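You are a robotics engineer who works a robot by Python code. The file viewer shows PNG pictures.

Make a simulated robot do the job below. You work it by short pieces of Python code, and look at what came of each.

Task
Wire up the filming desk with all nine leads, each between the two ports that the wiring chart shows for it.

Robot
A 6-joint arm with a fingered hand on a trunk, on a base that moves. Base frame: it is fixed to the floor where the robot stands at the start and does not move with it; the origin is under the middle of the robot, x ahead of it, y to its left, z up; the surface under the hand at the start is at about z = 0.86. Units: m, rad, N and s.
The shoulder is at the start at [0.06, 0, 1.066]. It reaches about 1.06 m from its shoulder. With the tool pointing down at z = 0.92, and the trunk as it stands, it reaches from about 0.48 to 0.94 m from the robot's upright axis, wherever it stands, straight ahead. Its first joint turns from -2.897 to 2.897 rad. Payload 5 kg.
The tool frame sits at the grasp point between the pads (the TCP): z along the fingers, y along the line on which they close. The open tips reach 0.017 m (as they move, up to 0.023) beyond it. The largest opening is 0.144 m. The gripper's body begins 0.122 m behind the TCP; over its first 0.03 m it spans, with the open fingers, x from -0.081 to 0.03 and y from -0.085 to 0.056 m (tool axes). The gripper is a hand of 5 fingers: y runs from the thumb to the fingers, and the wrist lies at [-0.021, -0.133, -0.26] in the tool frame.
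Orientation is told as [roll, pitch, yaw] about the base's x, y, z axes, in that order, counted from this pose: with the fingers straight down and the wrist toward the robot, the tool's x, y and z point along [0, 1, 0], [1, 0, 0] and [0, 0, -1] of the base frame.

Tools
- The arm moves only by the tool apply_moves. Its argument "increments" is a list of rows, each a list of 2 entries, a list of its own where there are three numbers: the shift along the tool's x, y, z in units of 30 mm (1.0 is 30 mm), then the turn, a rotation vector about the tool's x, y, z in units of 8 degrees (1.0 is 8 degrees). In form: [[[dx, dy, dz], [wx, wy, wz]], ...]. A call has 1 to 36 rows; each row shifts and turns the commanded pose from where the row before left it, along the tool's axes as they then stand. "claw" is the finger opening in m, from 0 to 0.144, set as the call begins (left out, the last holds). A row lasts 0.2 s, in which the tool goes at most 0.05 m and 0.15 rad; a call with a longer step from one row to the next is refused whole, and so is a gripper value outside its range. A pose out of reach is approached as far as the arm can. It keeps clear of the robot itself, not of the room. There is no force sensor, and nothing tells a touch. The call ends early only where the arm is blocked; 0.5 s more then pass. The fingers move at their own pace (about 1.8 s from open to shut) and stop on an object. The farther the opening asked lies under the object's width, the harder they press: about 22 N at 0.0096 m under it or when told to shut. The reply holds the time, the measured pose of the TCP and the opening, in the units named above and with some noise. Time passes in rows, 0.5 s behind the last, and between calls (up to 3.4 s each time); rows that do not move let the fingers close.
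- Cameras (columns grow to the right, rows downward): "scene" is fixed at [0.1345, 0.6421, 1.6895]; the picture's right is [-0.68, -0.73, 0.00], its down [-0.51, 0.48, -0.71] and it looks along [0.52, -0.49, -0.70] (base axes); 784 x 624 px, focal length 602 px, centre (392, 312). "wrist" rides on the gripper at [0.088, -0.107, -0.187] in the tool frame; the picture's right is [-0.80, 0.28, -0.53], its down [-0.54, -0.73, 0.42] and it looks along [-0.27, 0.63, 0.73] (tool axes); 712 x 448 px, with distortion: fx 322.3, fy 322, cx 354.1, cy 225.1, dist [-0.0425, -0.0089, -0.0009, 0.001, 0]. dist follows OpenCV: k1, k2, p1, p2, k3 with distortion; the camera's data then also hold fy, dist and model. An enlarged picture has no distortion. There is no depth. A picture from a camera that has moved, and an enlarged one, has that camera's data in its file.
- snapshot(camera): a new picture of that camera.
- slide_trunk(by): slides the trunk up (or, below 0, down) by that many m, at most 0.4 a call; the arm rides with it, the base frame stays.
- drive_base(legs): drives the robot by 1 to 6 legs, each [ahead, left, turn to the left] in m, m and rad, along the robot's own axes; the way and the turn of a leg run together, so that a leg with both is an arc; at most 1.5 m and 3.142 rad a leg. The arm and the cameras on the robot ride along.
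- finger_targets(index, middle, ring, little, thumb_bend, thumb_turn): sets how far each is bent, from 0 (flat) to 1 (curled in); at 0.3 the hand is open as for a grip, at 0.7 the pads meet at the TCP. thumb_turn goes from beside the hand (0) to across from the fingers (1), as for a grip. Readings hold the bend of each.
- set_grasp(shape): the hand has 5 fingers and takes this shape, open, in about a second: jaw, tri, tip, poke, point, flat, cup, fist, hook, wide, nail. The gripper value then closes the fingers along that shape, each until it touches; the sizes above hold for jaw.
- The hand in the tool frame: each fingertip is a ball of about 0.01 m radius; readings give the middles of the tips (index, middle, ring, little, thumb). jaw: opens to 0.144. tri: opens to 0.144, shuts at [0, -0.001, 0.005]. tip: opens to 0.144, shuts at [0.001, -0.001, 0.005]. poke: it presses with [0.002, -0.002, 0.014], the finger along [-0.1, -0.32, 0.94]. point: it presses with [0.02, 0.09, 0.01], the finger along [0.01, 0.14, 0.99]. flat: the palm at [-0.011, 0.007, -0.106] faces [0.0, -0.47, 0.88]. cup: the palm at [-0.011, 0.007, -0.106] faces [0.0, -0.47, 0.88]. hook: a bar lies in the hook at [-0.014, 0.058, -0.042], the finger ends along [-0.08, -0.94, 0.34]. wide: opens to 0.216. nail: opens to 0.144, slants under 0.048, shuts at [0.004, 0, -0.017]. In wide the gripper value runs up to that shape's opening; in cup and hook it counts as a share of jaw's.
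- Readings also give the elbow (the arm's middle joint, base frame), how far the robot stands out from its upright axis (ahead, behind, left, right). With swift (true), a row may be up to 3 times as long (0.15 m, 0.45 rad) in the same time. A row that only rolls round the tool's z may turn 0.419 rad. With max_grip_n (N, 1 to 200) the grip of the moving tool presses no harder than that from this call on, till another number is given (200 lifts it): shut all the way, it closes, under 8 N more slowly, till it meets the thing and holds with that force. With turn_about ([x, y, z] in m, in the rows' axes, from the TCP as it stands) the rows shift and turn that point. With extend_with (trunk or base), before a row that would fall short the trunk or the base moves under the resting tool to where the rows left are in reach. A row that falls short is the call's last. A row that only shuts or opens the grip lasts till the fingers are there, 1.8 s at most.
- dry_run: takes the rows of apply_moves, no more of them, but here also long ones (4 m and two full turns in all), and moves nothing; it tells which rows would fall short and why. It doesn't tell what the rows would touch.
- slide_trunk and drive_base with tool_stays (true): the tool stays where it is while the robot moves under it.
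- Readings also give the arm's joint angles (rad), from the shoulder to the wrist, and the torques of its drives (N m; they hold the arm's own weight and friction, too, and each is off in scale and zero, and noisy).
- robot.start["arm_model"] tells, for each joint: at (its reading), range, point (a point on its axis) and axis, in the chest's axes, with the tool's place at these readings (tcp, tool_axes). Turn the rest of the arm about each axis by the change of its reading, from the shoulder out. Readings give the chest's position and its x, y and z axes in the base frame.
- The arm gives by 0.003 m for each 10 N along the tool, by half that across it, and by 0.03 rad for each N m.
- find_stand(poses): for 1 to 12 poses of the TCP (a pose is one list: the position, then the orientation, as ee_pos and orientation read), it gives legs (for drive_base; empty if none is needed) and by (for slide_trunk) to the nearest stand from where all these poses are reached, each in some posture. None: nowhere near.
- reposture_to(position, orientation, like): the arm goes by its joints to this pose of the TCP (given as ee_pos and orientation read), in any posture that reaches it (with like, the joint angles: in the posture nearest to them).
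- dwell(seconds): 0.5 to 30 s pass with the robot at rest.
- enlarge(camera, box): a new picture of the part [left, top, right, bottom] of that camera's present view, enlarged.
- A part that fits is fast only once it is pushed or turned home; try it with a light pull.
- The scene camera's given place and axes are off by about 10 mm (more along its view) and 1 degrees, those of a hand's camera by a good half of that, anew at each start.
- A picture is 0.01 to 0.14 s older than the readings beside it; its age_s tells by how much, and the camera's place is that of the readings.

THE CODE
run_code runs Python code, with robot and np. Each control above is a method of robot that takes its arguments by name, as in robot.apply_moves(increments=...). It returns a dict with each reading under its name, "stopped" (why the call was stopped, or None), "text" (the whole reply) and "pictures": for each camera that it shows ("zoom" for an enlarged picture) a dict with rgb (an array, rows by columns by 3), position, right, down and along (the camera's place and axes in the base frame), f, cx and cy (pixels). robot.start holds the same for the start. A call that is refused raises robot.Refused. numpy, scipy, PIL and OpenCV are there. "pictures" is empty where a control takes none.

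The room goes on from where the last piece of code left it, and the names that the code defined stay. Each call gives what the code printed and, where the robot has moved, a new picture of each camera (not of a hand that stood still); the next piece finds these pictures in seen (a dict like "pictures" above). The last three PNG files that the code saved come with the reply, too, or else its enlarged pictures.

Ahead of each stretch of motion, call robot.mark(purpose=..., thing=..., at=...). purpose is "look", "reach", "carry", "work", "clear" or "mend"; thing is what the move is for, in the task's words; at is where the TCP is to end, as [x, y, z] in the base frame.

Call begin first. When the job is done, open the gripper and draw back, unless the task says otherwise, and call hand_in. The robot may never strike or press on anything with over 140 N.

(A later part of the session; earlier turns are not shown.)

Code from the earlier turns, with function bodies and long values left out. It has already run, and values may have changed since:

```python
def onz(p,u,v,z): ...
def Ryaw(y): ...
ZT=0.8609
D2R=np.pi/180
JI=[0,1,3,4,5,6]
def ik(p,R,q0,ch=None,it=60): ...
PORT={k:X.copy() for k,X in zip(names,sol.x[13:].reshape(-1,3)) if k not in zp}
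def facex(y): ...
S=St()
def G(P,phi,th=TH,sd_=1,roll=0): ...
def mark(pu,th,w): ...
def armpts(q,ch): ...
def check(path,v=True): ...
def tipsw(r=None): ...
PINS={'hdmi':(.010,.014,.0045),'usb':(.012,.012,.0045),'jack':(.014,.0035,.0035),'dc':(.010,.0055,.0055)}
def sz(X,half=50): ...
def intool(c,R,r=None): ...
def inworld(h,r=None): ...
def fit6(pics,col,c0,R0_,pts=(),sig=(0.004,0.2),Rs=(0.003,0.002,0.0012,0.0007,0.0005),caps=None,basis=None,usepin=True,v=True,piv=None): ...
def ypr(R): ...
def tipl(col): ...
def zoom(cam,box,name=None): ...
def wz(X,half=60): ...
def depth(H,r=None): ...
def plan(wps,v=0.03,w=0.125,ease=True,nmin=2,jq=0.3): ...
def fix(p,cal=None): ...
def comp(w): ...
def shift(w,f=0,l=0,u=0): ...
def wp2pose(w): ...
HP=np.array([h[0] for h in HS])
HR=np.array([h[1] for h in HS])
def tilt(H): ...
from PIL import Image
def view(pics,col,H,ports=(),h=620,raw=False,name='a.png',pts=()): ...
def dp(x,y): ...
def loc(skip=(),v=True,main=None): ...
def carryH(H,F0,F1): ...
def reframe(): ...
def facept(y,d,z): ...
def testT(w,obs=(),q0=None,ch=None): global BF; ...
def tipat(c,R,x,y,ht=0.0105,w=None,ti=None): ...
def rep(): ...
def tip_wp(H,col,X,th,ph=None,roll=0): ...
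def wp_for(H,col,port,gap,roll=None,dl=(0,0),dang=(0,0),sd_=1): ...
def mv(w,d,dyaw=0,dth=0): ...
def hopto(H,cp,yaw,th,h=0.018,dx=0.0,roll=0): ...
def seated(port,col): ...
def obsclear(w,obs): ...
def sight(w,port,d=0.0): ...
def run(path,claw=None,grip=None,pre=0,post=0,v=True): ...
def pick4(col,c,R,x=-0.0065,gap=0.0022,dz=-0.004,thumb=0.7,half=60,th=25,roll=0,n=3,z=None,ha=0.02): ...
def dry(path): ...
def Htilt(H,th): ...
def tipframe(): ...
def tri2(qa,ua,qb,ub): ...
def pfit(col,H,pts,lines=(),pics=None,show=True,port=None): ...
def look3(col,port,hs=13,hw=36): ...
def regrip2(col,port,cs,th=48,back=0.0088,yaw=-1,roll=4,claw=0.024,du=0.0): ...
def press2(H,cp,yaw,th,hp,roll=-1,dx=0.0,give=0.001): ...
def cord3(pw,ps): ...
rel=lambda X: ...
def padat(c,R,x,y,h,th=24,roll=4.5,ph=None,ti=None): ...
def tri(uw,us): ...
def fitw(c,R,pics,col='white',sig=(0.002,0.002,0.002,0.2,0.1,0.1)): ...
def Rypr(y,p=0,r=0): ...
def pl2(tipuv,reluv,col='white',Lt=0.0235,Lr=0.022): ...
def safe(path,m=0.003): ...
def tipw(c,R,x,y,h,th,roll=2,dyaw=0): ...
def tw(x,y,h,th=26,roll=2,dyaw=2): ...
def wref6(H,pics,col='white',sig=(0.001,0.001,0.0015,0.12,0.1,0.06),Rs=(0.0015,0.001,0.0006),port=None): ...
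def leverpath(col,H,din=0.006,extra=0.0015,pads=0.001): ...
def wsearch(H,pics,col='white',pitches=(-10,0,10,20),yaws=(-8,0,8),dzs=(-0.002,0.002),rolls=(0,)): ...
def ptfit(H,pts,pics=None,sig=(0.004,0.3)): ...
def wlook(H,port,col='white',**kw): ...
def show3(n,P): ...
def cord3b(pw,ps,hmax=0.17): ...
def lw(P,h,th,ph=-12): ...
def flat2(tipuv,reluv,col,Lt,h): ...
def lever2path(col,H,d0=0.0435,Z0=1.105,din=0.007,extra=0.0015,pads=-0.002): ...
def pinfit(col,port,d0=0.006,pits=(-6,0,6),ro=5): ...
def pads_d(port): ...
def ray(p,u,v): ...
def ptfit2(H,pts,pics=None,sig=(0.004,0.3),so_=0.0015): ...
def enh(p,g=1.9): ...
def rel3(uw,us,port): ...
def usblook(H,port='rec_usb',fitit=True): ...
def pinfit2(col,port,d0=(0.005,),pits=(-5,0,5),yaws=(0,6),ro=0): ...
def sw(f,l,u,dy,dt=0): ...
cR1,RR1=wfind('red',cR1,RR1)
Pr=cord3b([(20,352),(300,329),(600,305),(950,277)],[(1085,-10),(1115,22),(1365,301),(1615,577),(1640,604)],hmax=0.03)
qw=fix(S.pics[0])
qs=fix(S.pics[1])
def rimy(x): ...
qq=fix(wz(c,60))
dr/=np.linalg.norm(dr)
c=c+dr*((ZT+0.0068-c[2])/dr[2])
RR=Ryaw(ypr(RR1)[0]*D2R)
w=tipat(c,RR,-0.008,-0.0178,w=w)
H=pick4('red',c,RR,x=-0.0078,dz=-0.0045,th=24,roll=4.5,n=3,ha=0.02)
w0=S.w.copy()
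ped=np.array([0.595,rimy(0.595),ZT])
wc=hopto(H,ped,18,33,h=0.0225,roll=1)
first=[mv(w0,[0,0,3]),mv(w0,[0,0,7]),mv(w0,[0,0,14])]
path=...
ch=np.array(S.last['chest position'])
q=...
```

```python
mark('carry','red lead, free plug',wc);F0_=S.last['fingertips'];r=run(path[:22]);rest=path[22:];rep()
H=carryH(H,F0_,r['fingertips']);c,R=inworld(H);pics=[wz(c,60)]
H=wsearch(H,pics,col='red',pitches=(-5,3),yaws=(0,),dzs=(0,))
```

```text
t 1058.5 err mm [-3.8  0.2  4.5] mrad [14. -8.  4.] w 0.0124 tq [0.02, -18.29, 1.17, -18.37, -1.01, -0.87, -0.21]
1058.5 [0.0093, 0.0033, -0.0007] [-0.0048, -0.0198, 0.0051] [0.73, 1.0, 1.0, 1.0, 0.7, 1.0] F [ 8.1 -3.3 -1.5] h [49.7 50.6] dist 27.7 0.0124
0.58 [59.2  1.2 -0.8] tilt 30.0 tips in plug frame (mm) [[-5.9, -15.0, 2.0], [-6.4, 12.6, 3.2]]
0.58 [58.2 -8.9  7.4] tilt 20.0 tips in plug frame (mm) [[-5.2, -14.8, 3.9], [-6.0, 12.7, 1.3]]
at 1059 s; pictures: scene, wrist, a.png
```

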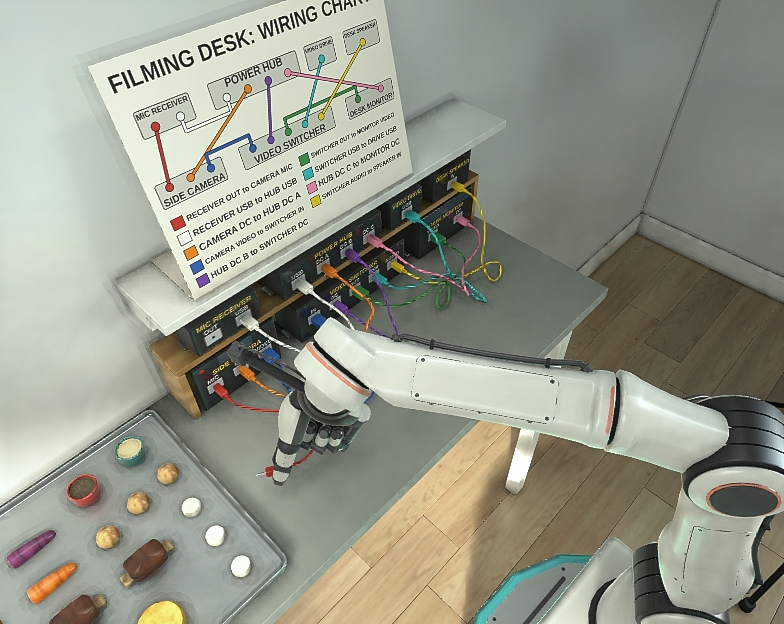

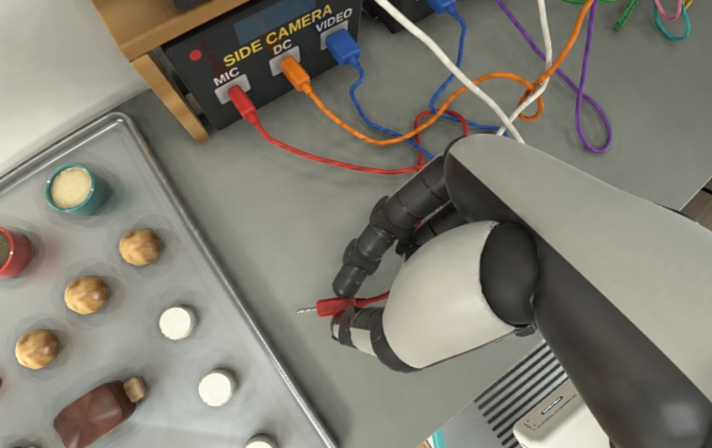

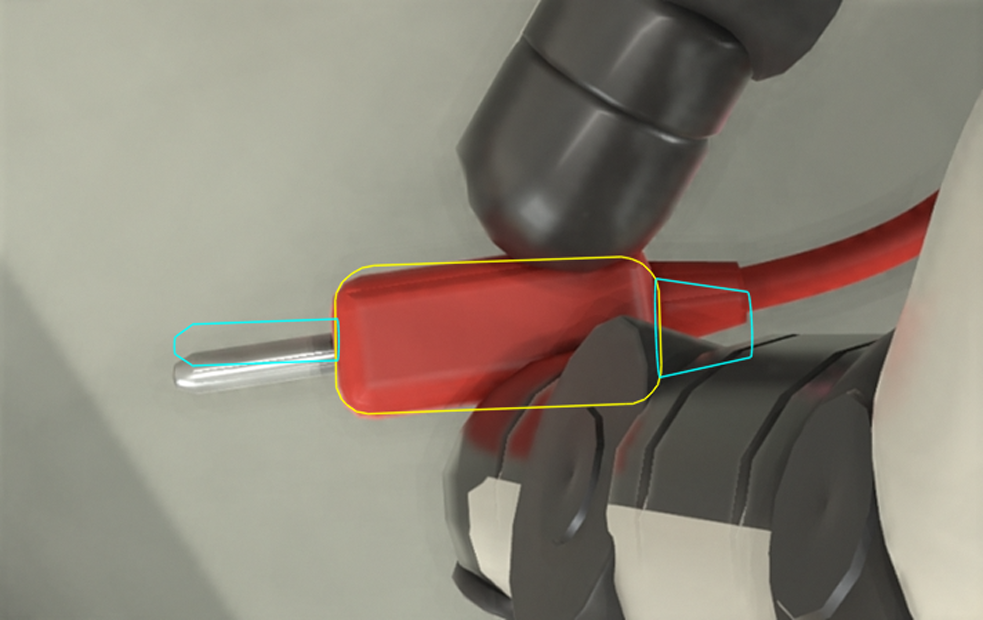

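```python
c,R=inworld(H);pics=[wz(c,60),sz(c,26)]
H=wsearch(H,pics,col='red',pitches=(-5,5),yaws=(5,10),dzs=(0,),rolls=(0,12))
Image.fromarray(zoom('wrist',[380,80,520,200])['rgb']).save('b.png')
```

```text
0.85 [64.2 -3.7  5.2] tilt 25.2 tips in plug frame (mm) [[-6.8, -13.9, 3.8], [-4.7, 13.7, 2.1]]
0.84 [64.7 -3.8 -0.3] tilt 25.1 tips in plug frame (mm) [[-6.9, -13.9, 2.6], [-4.6, 13.7, 3.5]]
0.83 [65.  -4.1 -0.7] tilt 24.8 tips in plug frame (mm) [[-6.9, -13.9, 2.6], [-4.5, 13.7, 3.7]]
0.81 [64.8  4.8  0.3] tilt 33.8 tips in plug frame (mm) [[-7.3, -13.8, 0.7], [-5.1, 13.7, 1.7]]
0.81 [64.9 -3.9  5.2] tilt 25.0 tips in plug frame (mm) [[-6.9, -13.7, 3.8], [-4.6, 13.8, 2.0]]
at 1059 s; pictures: a.png, b.png
```

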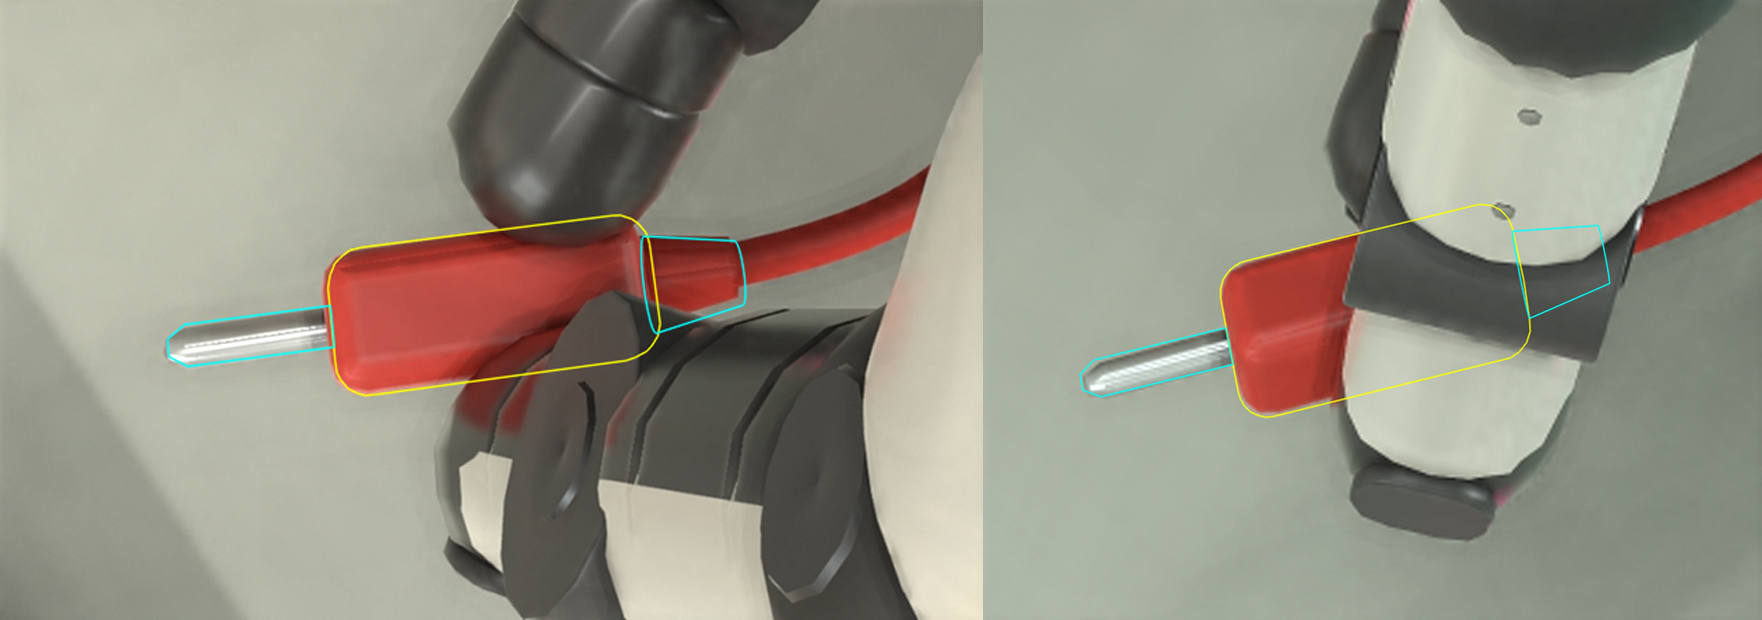

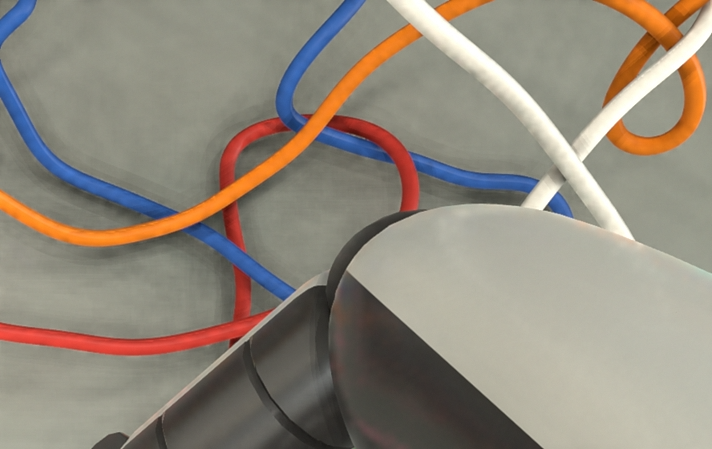

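```python
reframe();ped=np.array([0.595,rimy(0.595),ZT]);yawp=24
wc=hopto(H,ped,yawp,33,h=0.0235,roll=0);wc=comp(wc);print(S.w,wc)
path=plan([G([0.575,0.512,ZT+0.044],36,30,1,0),mv(wc,[0,0,11])],v=0.022,w=0.11);safe(path)
mark('carry','red lead, free plug',wc);F0_=S.last['fingertips'];r=run(path);rep()
H=carryH(H,F0_,r['fingertips']);c,R=inworld(H);pics=[wz(c,70),sz(c,30)]
H=wsearch(H,pics[:1],col='red',pitches=(-5,3),yaws=(-4,2,8),dzs=(0,));view(pics,'red',H,pts=[np.array([x,rimy(x),ZT+0.015]) for x in(0.56,0.575,0.595,0.615,0.635)])
```

```text
[ 0.5524  0.4683  0.9068 59.8809 28.7907  1.      1.8459] [ 0.5988  0.5402  0.8801 19.1993 32.3274  1.     -0.6001]
rows 9 clear rack/shelf/chart/table [0.125 0.089 0.123 0.025] [(8, 0), (8, 18), (8, 18), (8, 9)] lim 0.97 q6 1.54 dq 0.12 err 0.0000 [-0.79  0.41  1.14 -1.02  1.89  2.03]
t 1061.0 err mm [-4.3  1.8  7.9] mrad [15. -3.  7.] w 0.0124 tq [-0.21, -24.61, 0.5, -16.75, -1.56, -0.58, -0.21]
1061.0 [0.0093, 0.0033, -0.0007] [-0.0048, -0.0198, 0.0051] [0.73, 1.0, 1.0, 1.0, 0.7, 1.0] F [ 5.1 -4.4  4.2] h [37.9 38. ] dist 27.7 0.0124
1.00 [24.1 -2.9  2.3] tilt 29.9 tips in plug frame (mm) [[-7.3, -13.7, 3.6], [-5.2, 13.9, 2.4]]
1.00 [24.7 -3.1  2.3] tilt 29.7 tips in plug frame (mm) [[-7.5, -13.5, 3.6], [-5.0, 14.0, 2.4]]
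1.00 [ 24.7 -11.6   1.3] tilt 21.1 tips in plug frame (mm) [[-6.9, -13.5, 3.6], [-4.5, 14.0, 2.6]]
1.00 [ 24.1 -11.3   1.5] tilt 21.5 tips in plug frame (mm) [[-6.8, -13.7, 3.9], [-4.6, 13.9, 2.8]]
0.95 [ 25.9 -12.9   0.5] tilt 19.9 tips in plug frame (mm) [[-7.0, -13.3, 3.8], [-4.0, 14.2, 3.0]]
at 1061 s; pictures: scene, wrist, a.png
```

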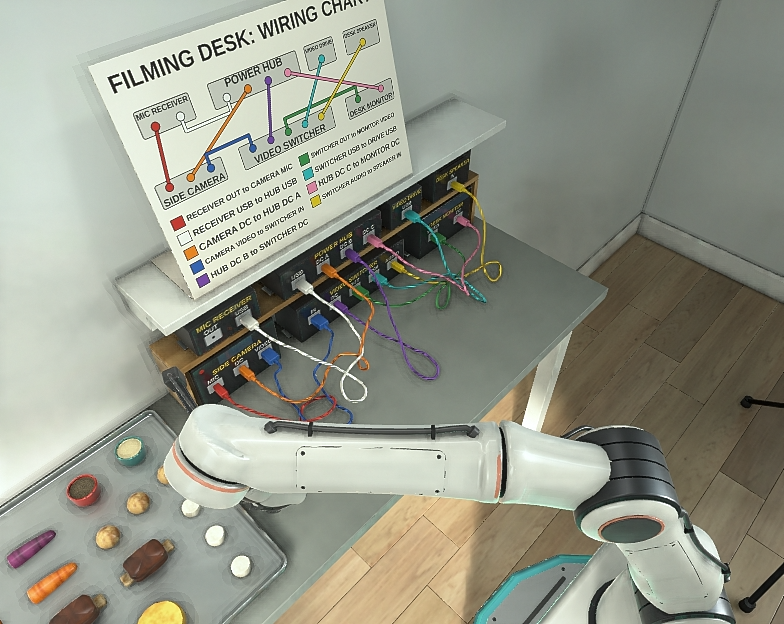

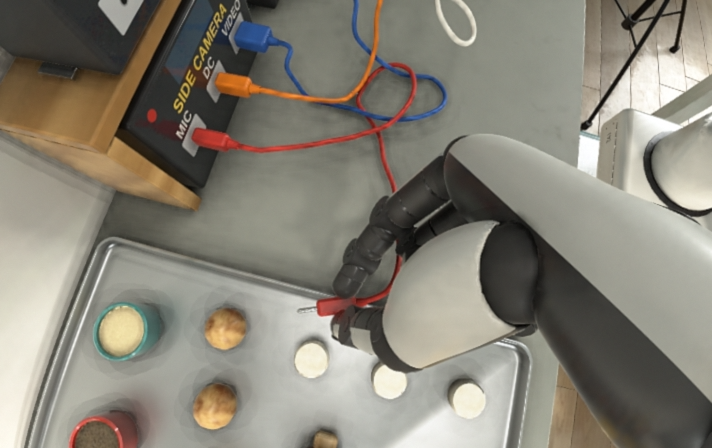

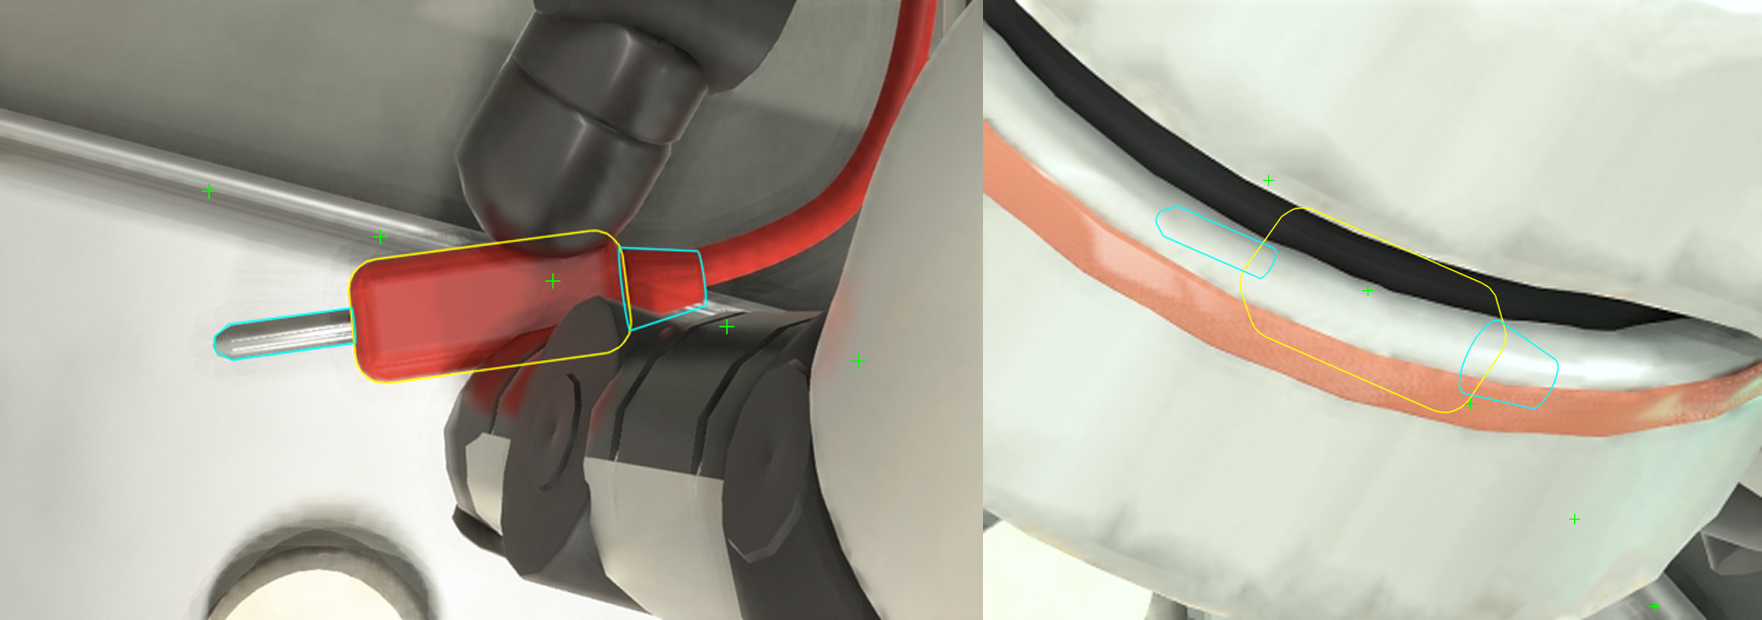

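```python
loc();c,R=inworld(H);pics=[wz(c,75)]
qw=fix(pics[0]);view(pics,'red',H,pts=[np.array([x,rimy(x),ZT+0.015]) for x in(0.56,0.575,0.595,0.615,0.635,0.655)])
print(c,ypr(R),(tipsw()[[0,4]]-[0,0,ZT]).round(4),tipsw()[[0,4]].mean(0))
```

```text
loc d [-1.4  0.2 -0.7] [ 1.  1. -2.] +- [1.  0.5 1.5] {'cam_mic': 0.01, 'cam_dc': 0.01, 'cam_vid': 0.01}
[0.5989 0.5449 0.8958] [23.9 -2.8  2.3] [[0.5977 0.5292 0.0373]
 [0.5884 0.5553 0.0374]] [0.5931 0.5423 0.8985]
at 1061 s; pictures: a.png
```

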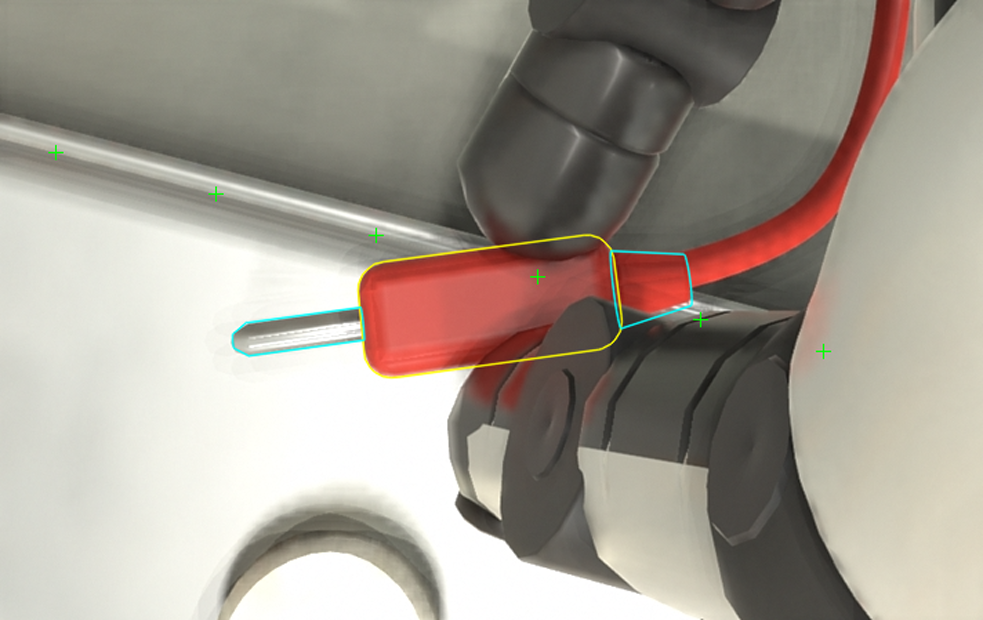

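```python
ped=np.array([0.593,rimy(0.593)-0.0013,ZT])
path=press2(H,ped,24,33,0.0195,roll=0,dx=0.0);print(np.array(path).round(4),S.w);safe(path,0.002)
mark('work','red lead, free plug',path[-1]);S.h0=S.last;F0_=S.last['fingertips']
r=run(path,grip=6);rep()
loc();H=carryH(H,F0_,r['fingertips']);c,R=inworld(H);c[2]=ZT+0.0212;R=Rypr(ypr(R)[0],-1,0);pics=[wz(c,70)]
c,R=fit6(pics,'red',c,R,sig=(0.002,0.002,0.001,0.15,0.05,0.1),Rs=(0.003,0.002,0.0012,0.0007,0.0005));H=intool(c,R);print(c,'h %.1f'%(1000*(c[2]-ZT)),ypr(R),tilt(H));depth(H)
view(pics,'red',H,pts=[np.array([x,rimy(x),ZT+0.015]) for x in(0.56,0.575,0.595,0.615,0.635,0.655)])
```

```text
err [-5.8  2.   7.4] down 18.8
[[ 0.5988  0.5383  0.8896 19.3472 32.731   1.     -0.2401]
 [ 0.5988  0.537   0.8827 19.4459 33.      1.      0.    ]
 [ 0.5988  0.537   0.8761 19.4459 33.      1.      0.    ]
 [ 0.5988  0.537   0.8723 19.4459 33.      1.      0.    ]] [ 0.5988  0.5402  0.8911 19.1993 32.3274  1.     -0.6001]
rows 4 clear rack/shelf/chart/table [0.125 0.087 0.118 0.005] [(1, 0), (3, 18), (3, 18), (3, 9)] lim 0.90 q6 1.78 dq 0.04 err 0.0000 [-0.79  0.38  1.24 -0.97  1.78  2.1 ]
t 1062.1 err mm [-4.9  1.1 11.2] mrad [14. -9.  5.] w 0.0137 tq [-0.14, -21.21, 0.84, -13.83, -0.99, 0.01, -0.39]
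1062.1 [0.0086, 0.0048, 0.0009] [-0.0005, -0.0212, 0.0061] [0.72, 1.0, 1.0, 1.0, 0.7, 1.0] F [-0.4 -0.3 -5.5] h [20. 24.] dist 28.0 0.0137
loc d [ 0.1 -0.2 -0.2] [ 1.  1. -1.] +- [1.  0.8 1.4] {'cam_mic': 0.02, 'cam_dc': 0.02}
fit d [ 0.5 -0.8  0.1] [ 7.6 -0.3  1.3] +- [0.2 0.1 1. ] [2.1 2.2 0.5] n [89, 76] rms 0.12
[0.6028 0.5394 0.8825] h 21.3 [15.5 -1.4  7.6] 32.28097534001349
tips in plug frame (mm) [[-8.2, -13.4, 0.5], [-5.6, 14.5, 0.7]]
at 1062 s; pictures: scene, wrist, a.png
```

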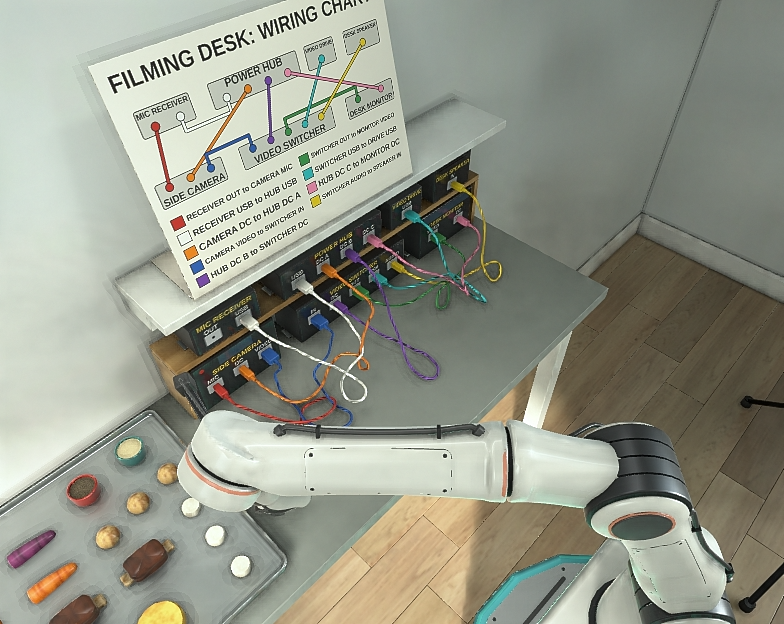

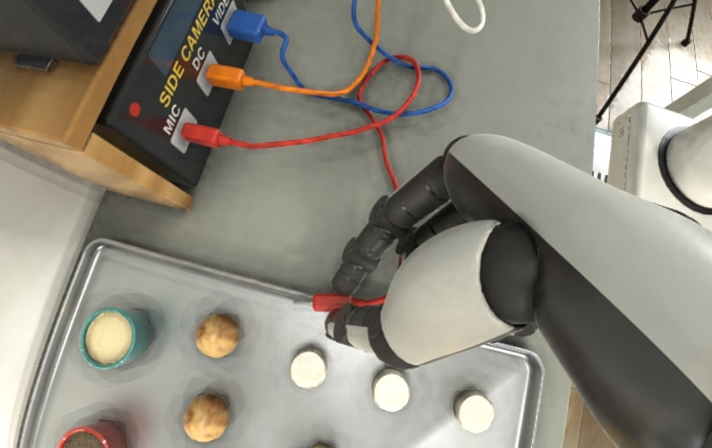

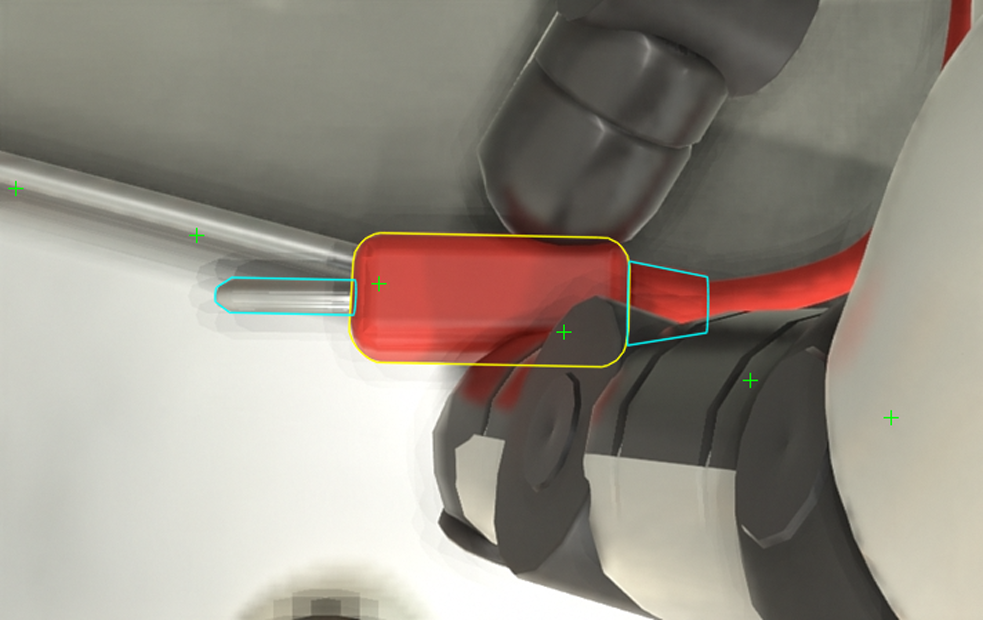

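```python
w0=S.w.copy();F0_=S.last['fingertips'];r=run([mv(w0,[0,0.3,-1.2]),mv(w0,[0,0.5,-2.6])]);rep()
loc(v=False);H=carryH(H,F0_,r['fingertips']);c,R=inworld(H);c[2]=ZT+0.0212;pics=[wz(c,70)]
c,R=fit6(pics,'red',c,R,sig=(0.002,0.002,0.001,0.15,0.05,0.1),Rs=(0.002,0.0012,0.0007,0.0005));H=intool(c,R);print(c,'h %.1f'%(1000*(c[2]-ZT)),ypr(R),tilt(H));depth(H)
view(pics,'red',H,pts=[np.array([x,rimy(x),ZT+0.015]) for x in(0.56,0.575,0.595,0.615,0.635,0.655)])
```

```text
t 1062.8 err mm [-4.3  1.3 11.7] mrad [14. -9.  3.] w 0.0134 tq [-0.81, -20.68, 1.12, -14.13, -1.21, -0.2, -0.41]
1062.8 [0.0086, 0.0048, 0.0009] [-0.0005, -0.0212, 0.0061] [0.72, 1.0, 1.0, 1.0, 0.7, 1.0] F [ 0.6  0.2 -5.5] h [17.9 21.9] dist 28.0 0.0134
fit d [-0.  -0.3 -0. ] [-1.6 -0.1 -0.1] +- [0.2 0.2 1. ] [2.2 2.2 0.5] n [89, 79] rms 0.08
[0.6031 0.5399 0.8824] h 21.2 [15.2 -1.4  5.9] 32.24348371805743
tips in plug frame (mm) [[-8.2, -13.4, -1.8], [-5.7, 14.5, -0.8]]
at 1063 s; pictures: scene, wrist, a.png
```

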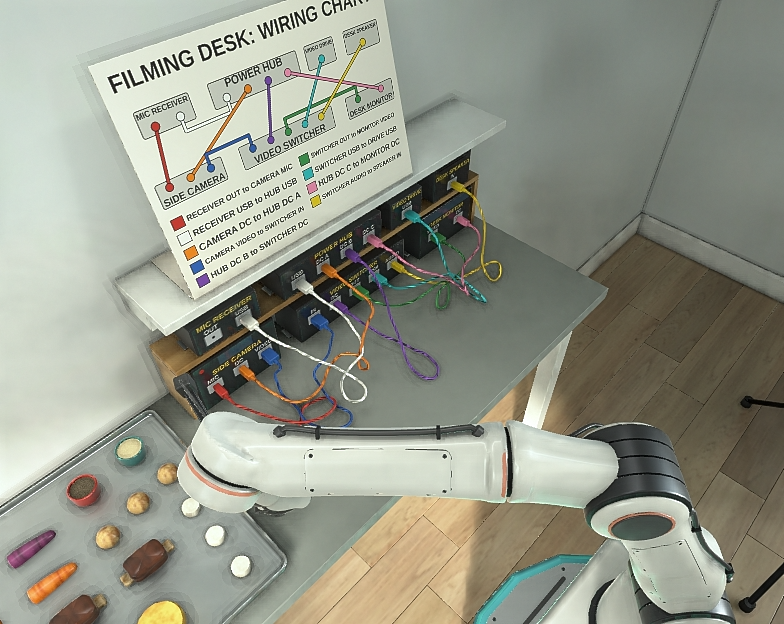

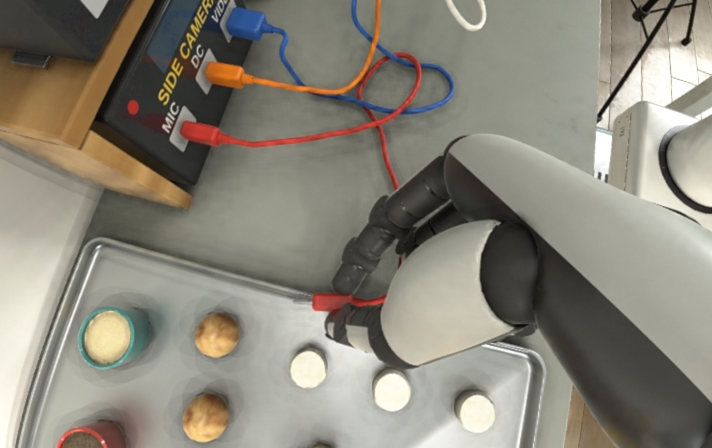

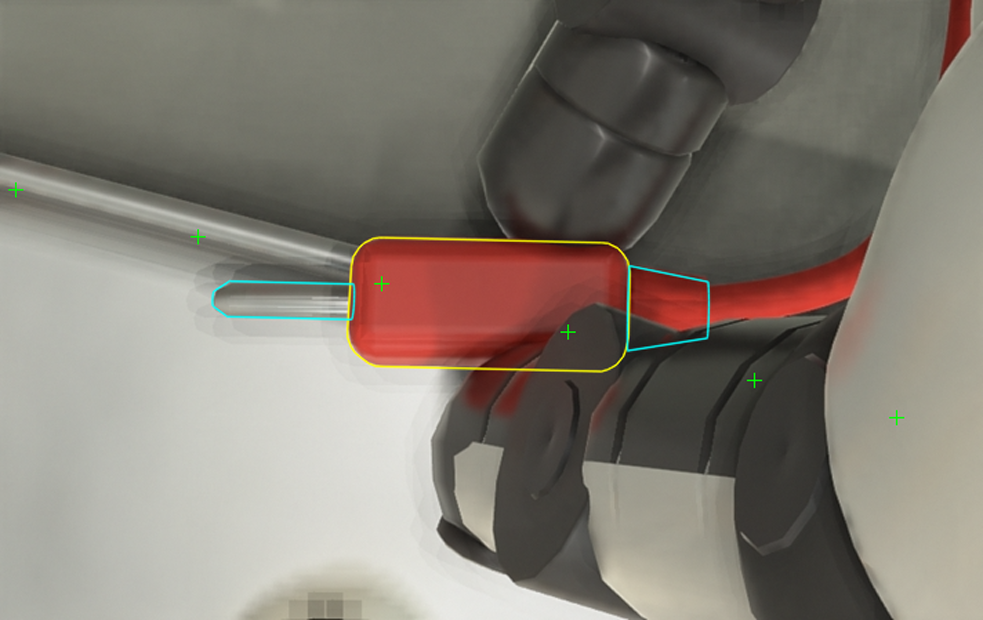

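```python
w0=S.w.copy();F0_=S.last['fingertips']
wa=mv(w0,[4,-62,62],dyaw=-4,dth=2);wa[6]=-8
mark('carry','red lead, free plug',wa)
run([mv(w0,[0,0,4]),mv(w0,[0,0,10])],v=False)
p1=[mv(w0,[0,-1,18]),mv(w0,[0,-8,28]),mv(w0,[1,-22,37])];safe(p1);run(p1,grip=12,v=False);rep()
w1=S.w.copy();p2=[w1+(wa-w1)*f for f in(0.15,0.4,0.7,1)];safe(p2)
r=run(p2,claw=0,grip=18);rep()
loc();H=carryH(H,F0_,r['fingertips']);c,R=inworld(H);pics=[wz(c,55),sz(c,24)]
H=wsearch(H,pics[:1],col='red',pitches=(-8,0,8),yaws=(-6,0,6),dzs=(0,));view(pics,'red',H)
```

```text
rows 3 clear rack/shelf/chart/table [0.123 0.089 0.113 0.02 ] [(2, 0), (0, 18), (2, 18), (0, 9)] lim 0.94 q6 1.83 dq 0.03 err 0.0000 [-0.76  0.34  1.2  -1.    1.85  2.02]
1064.9 [0.0105, 0.0102, 0.0029] [-0.0017, -0.0151, 0.0052] [0.71, 1.0, 1.0, 1.0, 0.7, 1.0] F [1.1 0.2 0.3] h [46.4 51.2] dist 28.2 0.0131
rows 4 clear rack/shelf/chart/table [0.123 0.093 0.115 0.043] [(3, 0), (0, 18), (0, 18), (0, 9)] lim 0.90 q6 1.87 dq 0.06 err 0.0000 [-0.77  0.31  1.22 -1.19  1.96  2.01]
t 1066.4 err mm [-4.3  1.3  6.5] mrad [16.  3. 11.] w 0.0098 tq [-0.52, -23.06, 0.53, -16.88, -2.3, -0.82, -0.26]
1066.4 [0.0035, 0.0138, 0.0039] [-0.005, -0.0117, 0.0035] [0.69, 1.0, 1.0, 1.0, 0.7, 1.0] F [ 2.1 -0.8 -0.4] h [68.8 73.9] dist 26.9 0.0098
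loc d [-0.7 -1.4  1.1] [ 3.  1. -2.] +- [0.4 0.4 0.4] {'rec_out': 0.03, 'rec_usb': 0.03, 'cam_mic': 0.02, 'cam_dc': 0.0, 'cam_vid': 0.02}
0.87 [12.7  4.7 11. ] tilt 40.2 tips in plug frame (mm) [[-7.2, -13.9, -0.5], [-7.6, 13.0, -0.5]]
0.84 [13.1  0.6  9.7] tilt 36.0 tips in plug frame (mm) [[-7.5, -13.8, -0.7], [-7.3, 13.0, -0.0]]
0.83 [13.2  3.6 10.4] tilt 38.9 tips in plug frame (mm) [[-7.4, -13.8, -0.7], [-7.4, 13.1, -0.4]]
0.83 [13.4 -0.5  9.2] tilt 34.9 tips in plug frame (mm) [[-7.6, -13.8, -0.8], [-7.2, 13.1, 0.1]]
0.80 [13.8 -1.6  8.9] tilt 33.7 tips in plug frame (mm) [[-7.7, -13.7, -0.9], [-7.0, 13.1, 0.1]]
at 1066 s; pictures: scene, wrist, a.png
```

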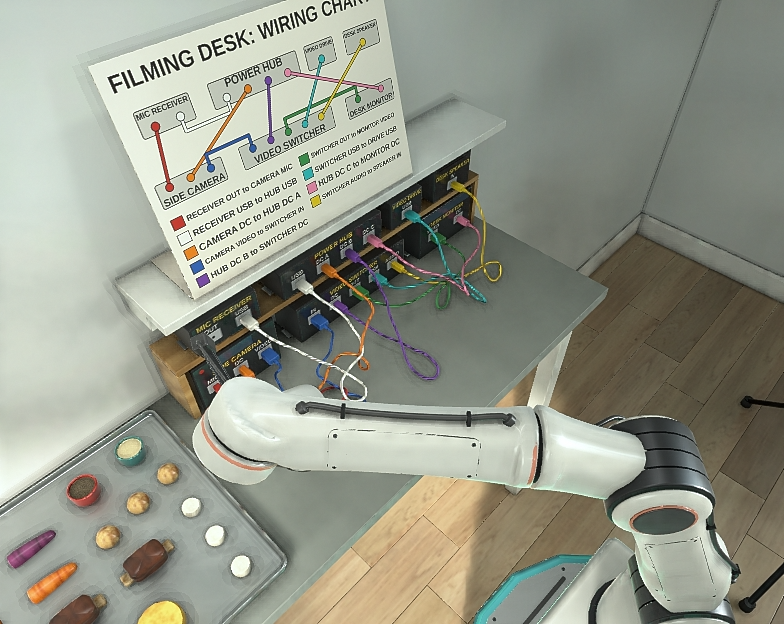

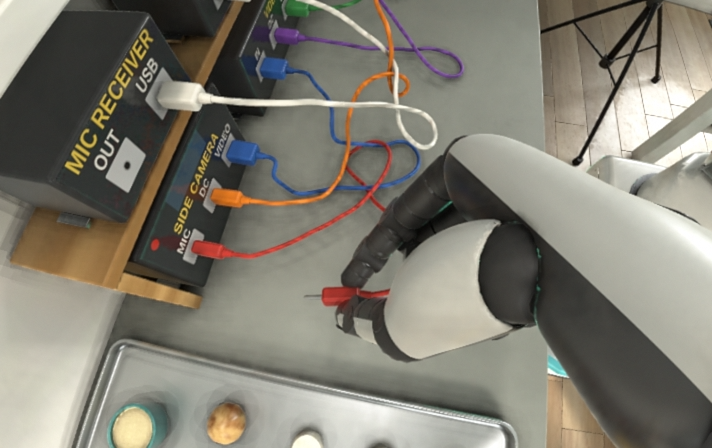

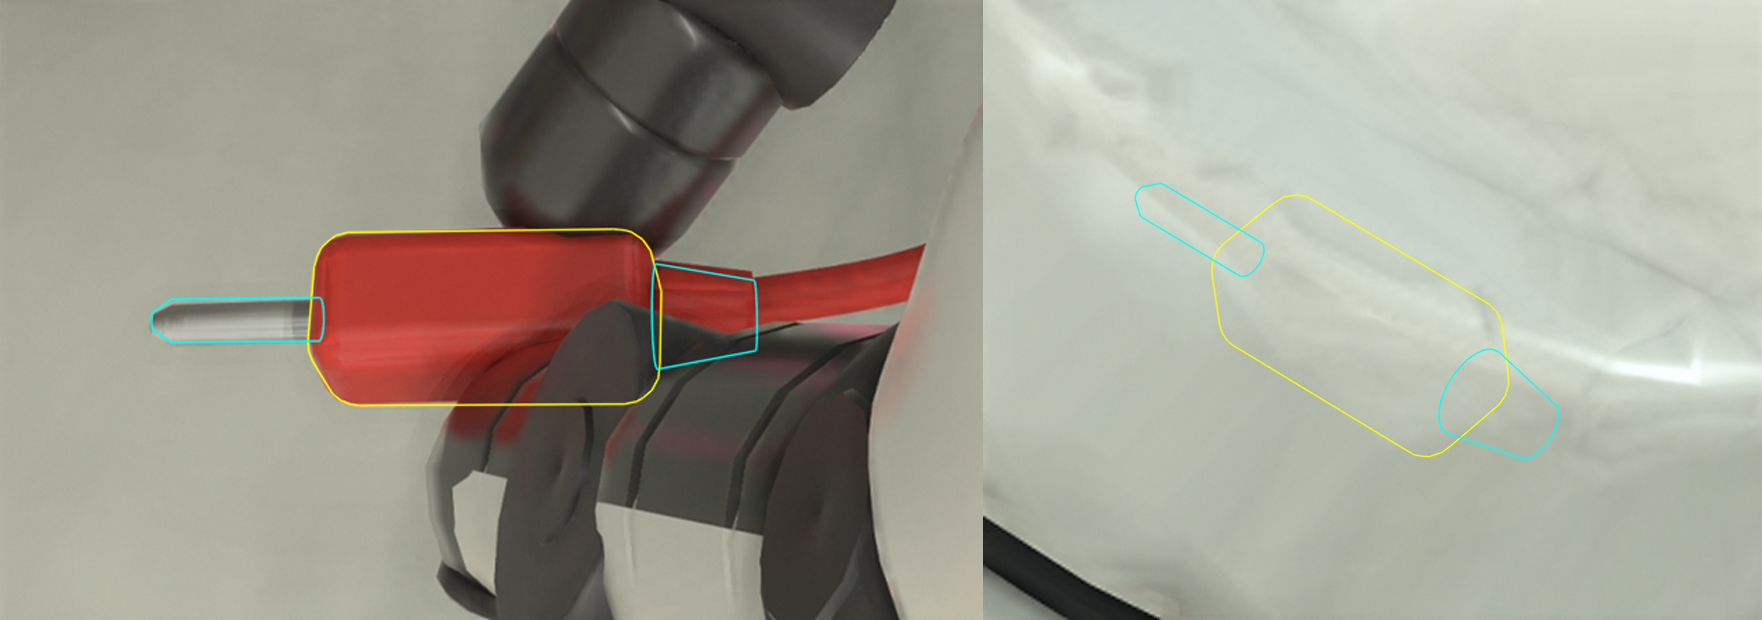

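```python
reframe();print(S.w,tilt(H))
SC=fix(sz(PORT['rec_out'],20))['position']
def scene_sees(w,X):
    p,R=wp2pose(w);q,e_=ik(p,R,np.array([-0.75,0.5,0,1.05,-1.7,2.0,1.95]),np.array(S.last['chest position']),it=100);A,Ar=armpts(q,np.array(S.last['chest position']))
    P=np.vstack([p+HP@R.T,A]);rr=np.r_[HR,Ar];u=SC-X;u/=np.linalg.norm(u);d=P-X;t=np.maximum(0,d@u);g=np.linalg.norm(d-t[:,None]*u,axis=1)-rr;g[:2]=9
    return round(float(g.min()),3),int(g.argmin())
print('white ref',scene_sees(np.array([0.7146,0.3759,0.9973,1.36,49.5,1,-8.2]),PORT['rec_usb']))
for th in(50,55,60):
  for ro in(-12,-4,4,10):
    Ht=Htilt(H,th);w=wp_for(Ht,'red','rec_out',0.002,roll=ro);ws_=shift(w,0.016)
    b,lim,q6,dq,err=check([ws_],v=False)
    print(th,ro,w[3:5].round(0),'scene',scene_sees(w,PORT['rec_out']),'wrist',sight(w,'rec_out')[0],sight(ws_,'rec_out')[0],obsclear(ws_,[seated('rec_usb','white')]),b.round(3),round(lim,2))
```

```text
[ 0.6003  0.4678  0.9261 12.0531 33.6581  1.      9.944 ] 38.33016994639189
white ref (0.006, 7)
50 -12 [ 3. 50.] scene (0.012, 7) wrist 0.008 -0.0 [('white', 0.0116, 9)] [0.009 0.026 0.048 0.131] 0.68
50 -4 [ 3. 50.] scene (0.001, 7) wrist 0.004 -0.003 [('white', 0.0071, 9)] [0.009 0.021 0.041 0.129] 0.72
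50 4 [ 3. 50.] scene (-0.005, 7) wrist 0.002 -0.005 [('white', 0.0036, 9)] [0.009 0.015 0.036 0.128] 0.75
50 10 [ 3. 50.] scene (-0.005, 7) wrist 0.001 -0.006 [('white', 0.0021, 9)] [0.009 0.012 0.035 0.127] 0.79
55 -12 [ 3. 55.] scene (0.019, 7) wrist 0.019 0.011 [('white', 0.0082, 9)] [0.009 0.034 0.056 0.123] 0.81
55 -4 [ 3. 55.] scene (0.01, 7) wrist 0.014 0.007 [('white', 0.0047, 9)] [0.009 0.027 0.05  0.121] 0.86
55 4 [ 3. 55.] scene (0.005, 7) wrist 0.011 0.004 [('white', 0.0028, 9)] [0.009 0.022 0.045 0.12 ] 0.78
55 10 [ 3. 55.] scene (0.003, 35) wrist 0.01 0.003 [('white', 0.0028, 9)] [0.009 0.019 0.041 0.119] 0.72
60 -12 [ 3. 60.] scene (0.023, 5) wrist 0.031 0.022 [('white', 0.0052, 9)] [0.009 0.04  0.065 0.115] 0.76
60 -4 [ 3. 60.] scene (0.019, 5) wrist 0.025 0.017 [('white', 0.0032, 9)] [0.009 0.034 0.059 0.113] 0.69
60 4 [ 3. 60.] scene (0.011, 18) wrist 0.021 0.014 [('white', 0.0032, 9)] [0.009 0.028 0.052 0.112] 0.61
60 10 [ 3. 60.] scene (0.01, 6) wrist 0.02 0.013 [('white', 0.0032, 3)] [0.009 0.025 0.047 0.111] 0.56
at 1066 s; pictures: 3485_zoom.png
```

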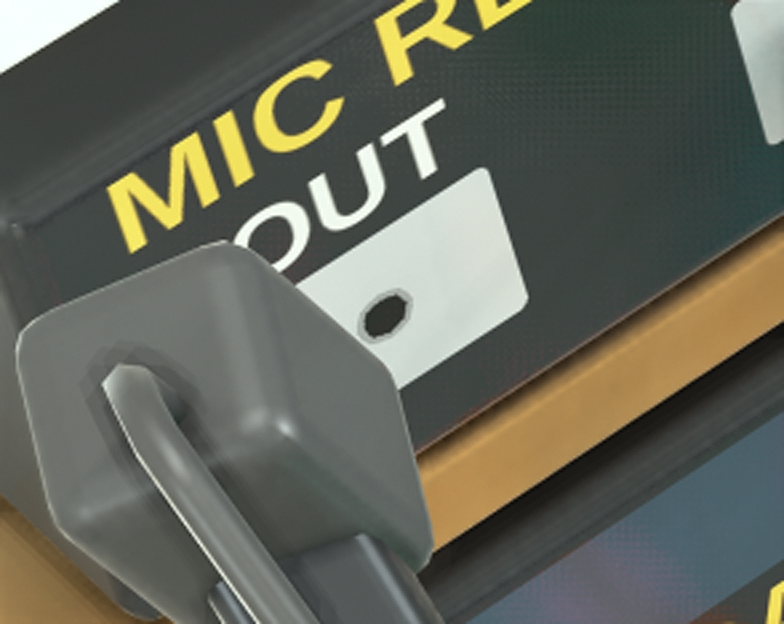

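```python
S.hroll=-10
wl=tip_wp(H,'red',facept(0.420,0.0435+0.016,1.105-0.014),61,roll=-5);print(wl)
path=plan([G([0.605,0.452,0.985],8,43,1,4),G([0.625,0.430,1.045],4,54,1,-2),wl],v=0.035,w=0.125);safe(path,0.005);assert dry(path)
check([wl,shift(wl,0.024,0,0.022)]);print(scene_sees(wl,facept(0.42,0.0595,1.091)))
mark('carry','red lead, free plug',wl);F0_=S.last['fingertips'];r=run(path,grip=20);print(r['stopped']);rep()
loc();H=carryH(H,F0_,r['fingertips']);c,R=inworld(H);pics=[wz(c,52),sz(c,28)]
H=wsearch(H,pics,col='red',pitches=(-8,0,8),yaws=(-4,3),dzs=(0,))
```

```text
[ 0.6508  0.4181  1.0769  1.1318 61.      1.     -5.    ]
rows 7 clear rack/shelf/chart/table [0.079 0.043 0.061 0.077] [(6, 1), (6, 1), (6, 0), (0, 2)] lim 0.76 q6 1.99 dq 0.12 err 0.0000 [-0.85  0.34  1.09 -1.77  2.09  2.18]
dry: every row is in reach
rows 2 clear rack/shelf/chart/table [0.061 0.013 0.029 0.181] [(1, 1), (1, 1), (1, 0), (0, 13)] lim 0.74 q6 2.09 dq 0.60 err 0.0000 [-0.82  0.43  0.91 -1.8   2.12  2.06]
(0.018, 18)
t 1068.2 err mm [-3.7 -1.1  5.2] mrad [18. -2.  5.] w 0.0086 tq [-1.0, -23.4, 0.85, -15.93, -3.55, -1.9, -0.32]
None
1068.2 [0.0029, 0.013, 0.0042] [-0.008, -0.0122, 0.0038] [0.7, 1.0, 1.0, 1.0, 0.7, 1.0] F [5.9 0.2 3.3] h [221.3 217.3] dist 27.5 0.0086
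loc d [ 0.4 -1.3  0.7] [-1. -1. -2.] +- [1.5 1.  1.7] {'rec_out': 0.01}
0.66 [  7.1 -12.7  -8. ] tilt 48.1 tips in plug frame (mm) [[-8.6, -13.0, 0.2], [-7.9, 14.4, -0.2]]
0.63 [ 11.8 -25.3 -10.8] tilt 35.0 tips in plug frame (mm) [[-8.7, -13.0, 1.0], [-6.9, 14.4, 0.9]]
0.63 [ 10.5 -21.2 -10.2] tilt 39.3 tips in plug frame (mm) [[-8.7, -13.0, 0.8], [-7.2, 14.4, 0.8]]
0.51 [  5.7 -25.   -2.8] tilt 35.9 tips in plug frame (mm) [[-7.4, -14.0, 1.1], [-8.2, 13.3, -1.6]]
0.50 [  3.1 -16.4  -3.9] tilt 44.7 tips in plug frame (mm) [[-7.4, -13.9, 0.7], [-8.7, 13.4, -1.2]]
at 1068 s; pictures: scene, wrist, a.png
```

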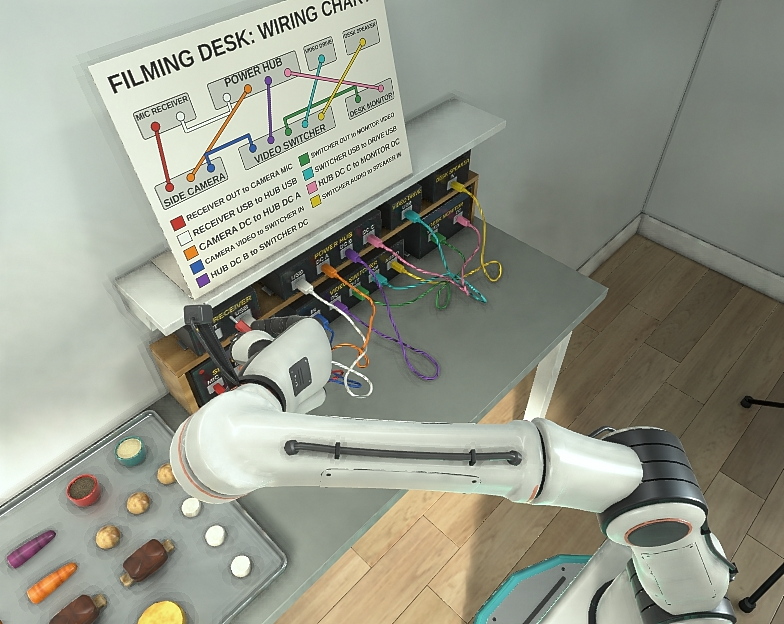

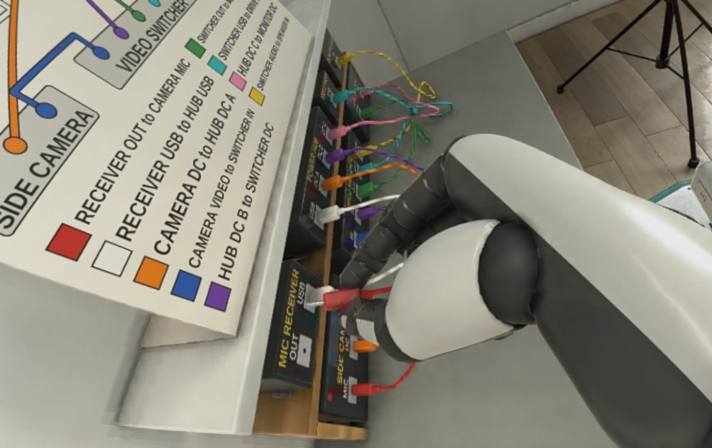

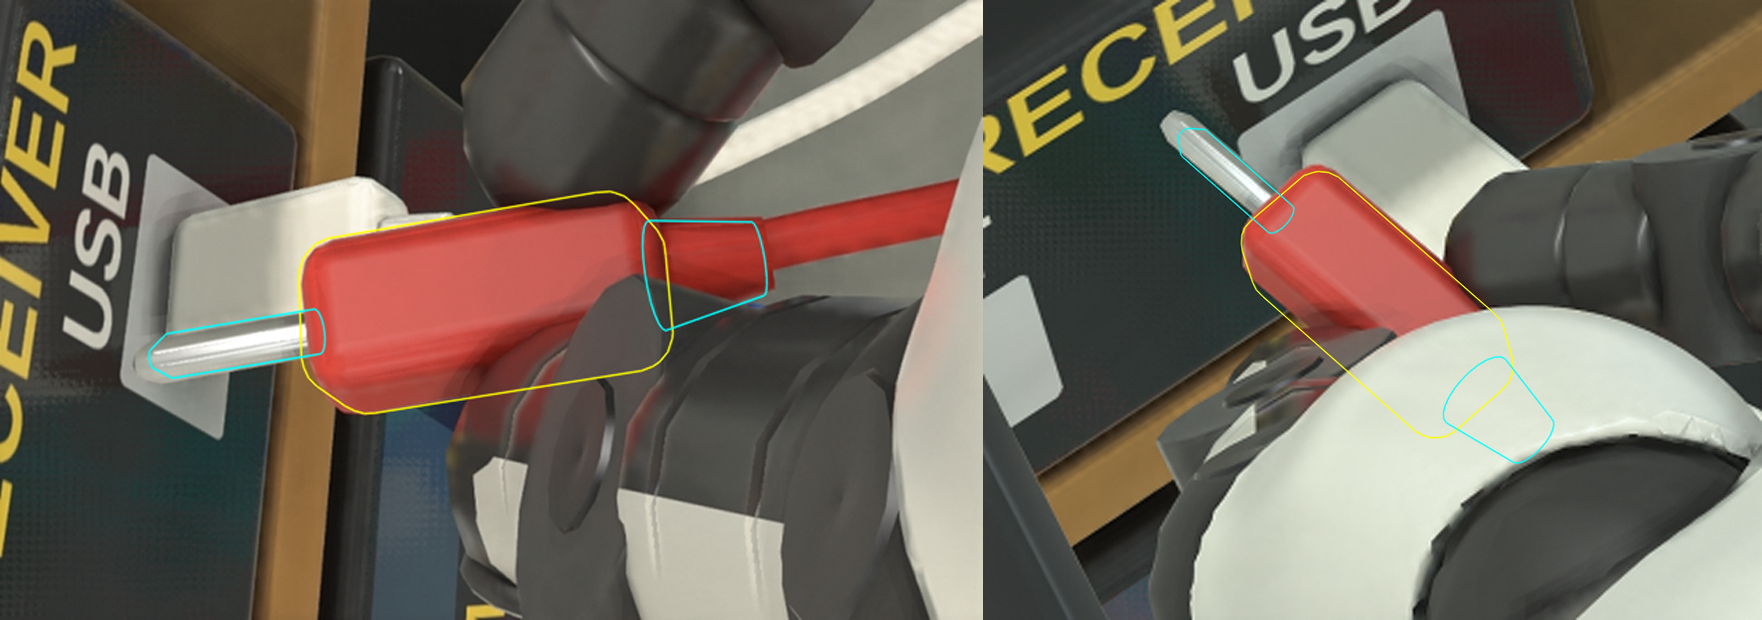

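```python
H=ptfit2(H,[((28,0,0),(135,365)),((-22,0,0),(768,253)),((28,0,0),(1166,116))],so_=0.001,sig=(0.002,0.3))
H=wref6(H,pics,col='red',sig=(0.0007,0.0007,0.001,0.1,0.04,0.04),Rs=(0.001,0.0006,0.0004))
c,R=inworld(H);t_=c+R@tipl('red');print('tip',t_,'to face',facex(t_[1])-t_[0],'pads',tipsw()[[0,4]].mean(0),PINS['jack'])
```

```text
res [ 0.  -0.1 -0.1  0.1 -0.   0.2] off [ 0.4 -0.6  0.6]
[0.6542 0.4175 1.0841] h 222.8 [ 13.1 -22.6 -10.6] tilt 37.5
tips in plug frame (mm) [[-8.9, -12.8, 0.4], [-6.3, 14.6, 0.0]]
fit d [ 0.2 -0.2 -0.5] [-1.5  0.4 -0.3] +- [0.2 0.3 0.8] [2.2 1.7 0.6] n [79, 78, 76, 74] rms 0.15
[0.6545 0.4173 1.0837] h 222.5 [ 12.7 -22.3 -12. ] tilt 37.8
tips in plug frame (mm) [[-9.0, -12.7, 0.5], [-6.6, 14.7, 0.8]]
tip [0.6798 0.4231 1.0944] to face 0.06290889219416029 pads [0.6471 0.4168 1.0812] (0.014, 0.0035, 0.0035)
at 1068 s; pictures: a.png
```

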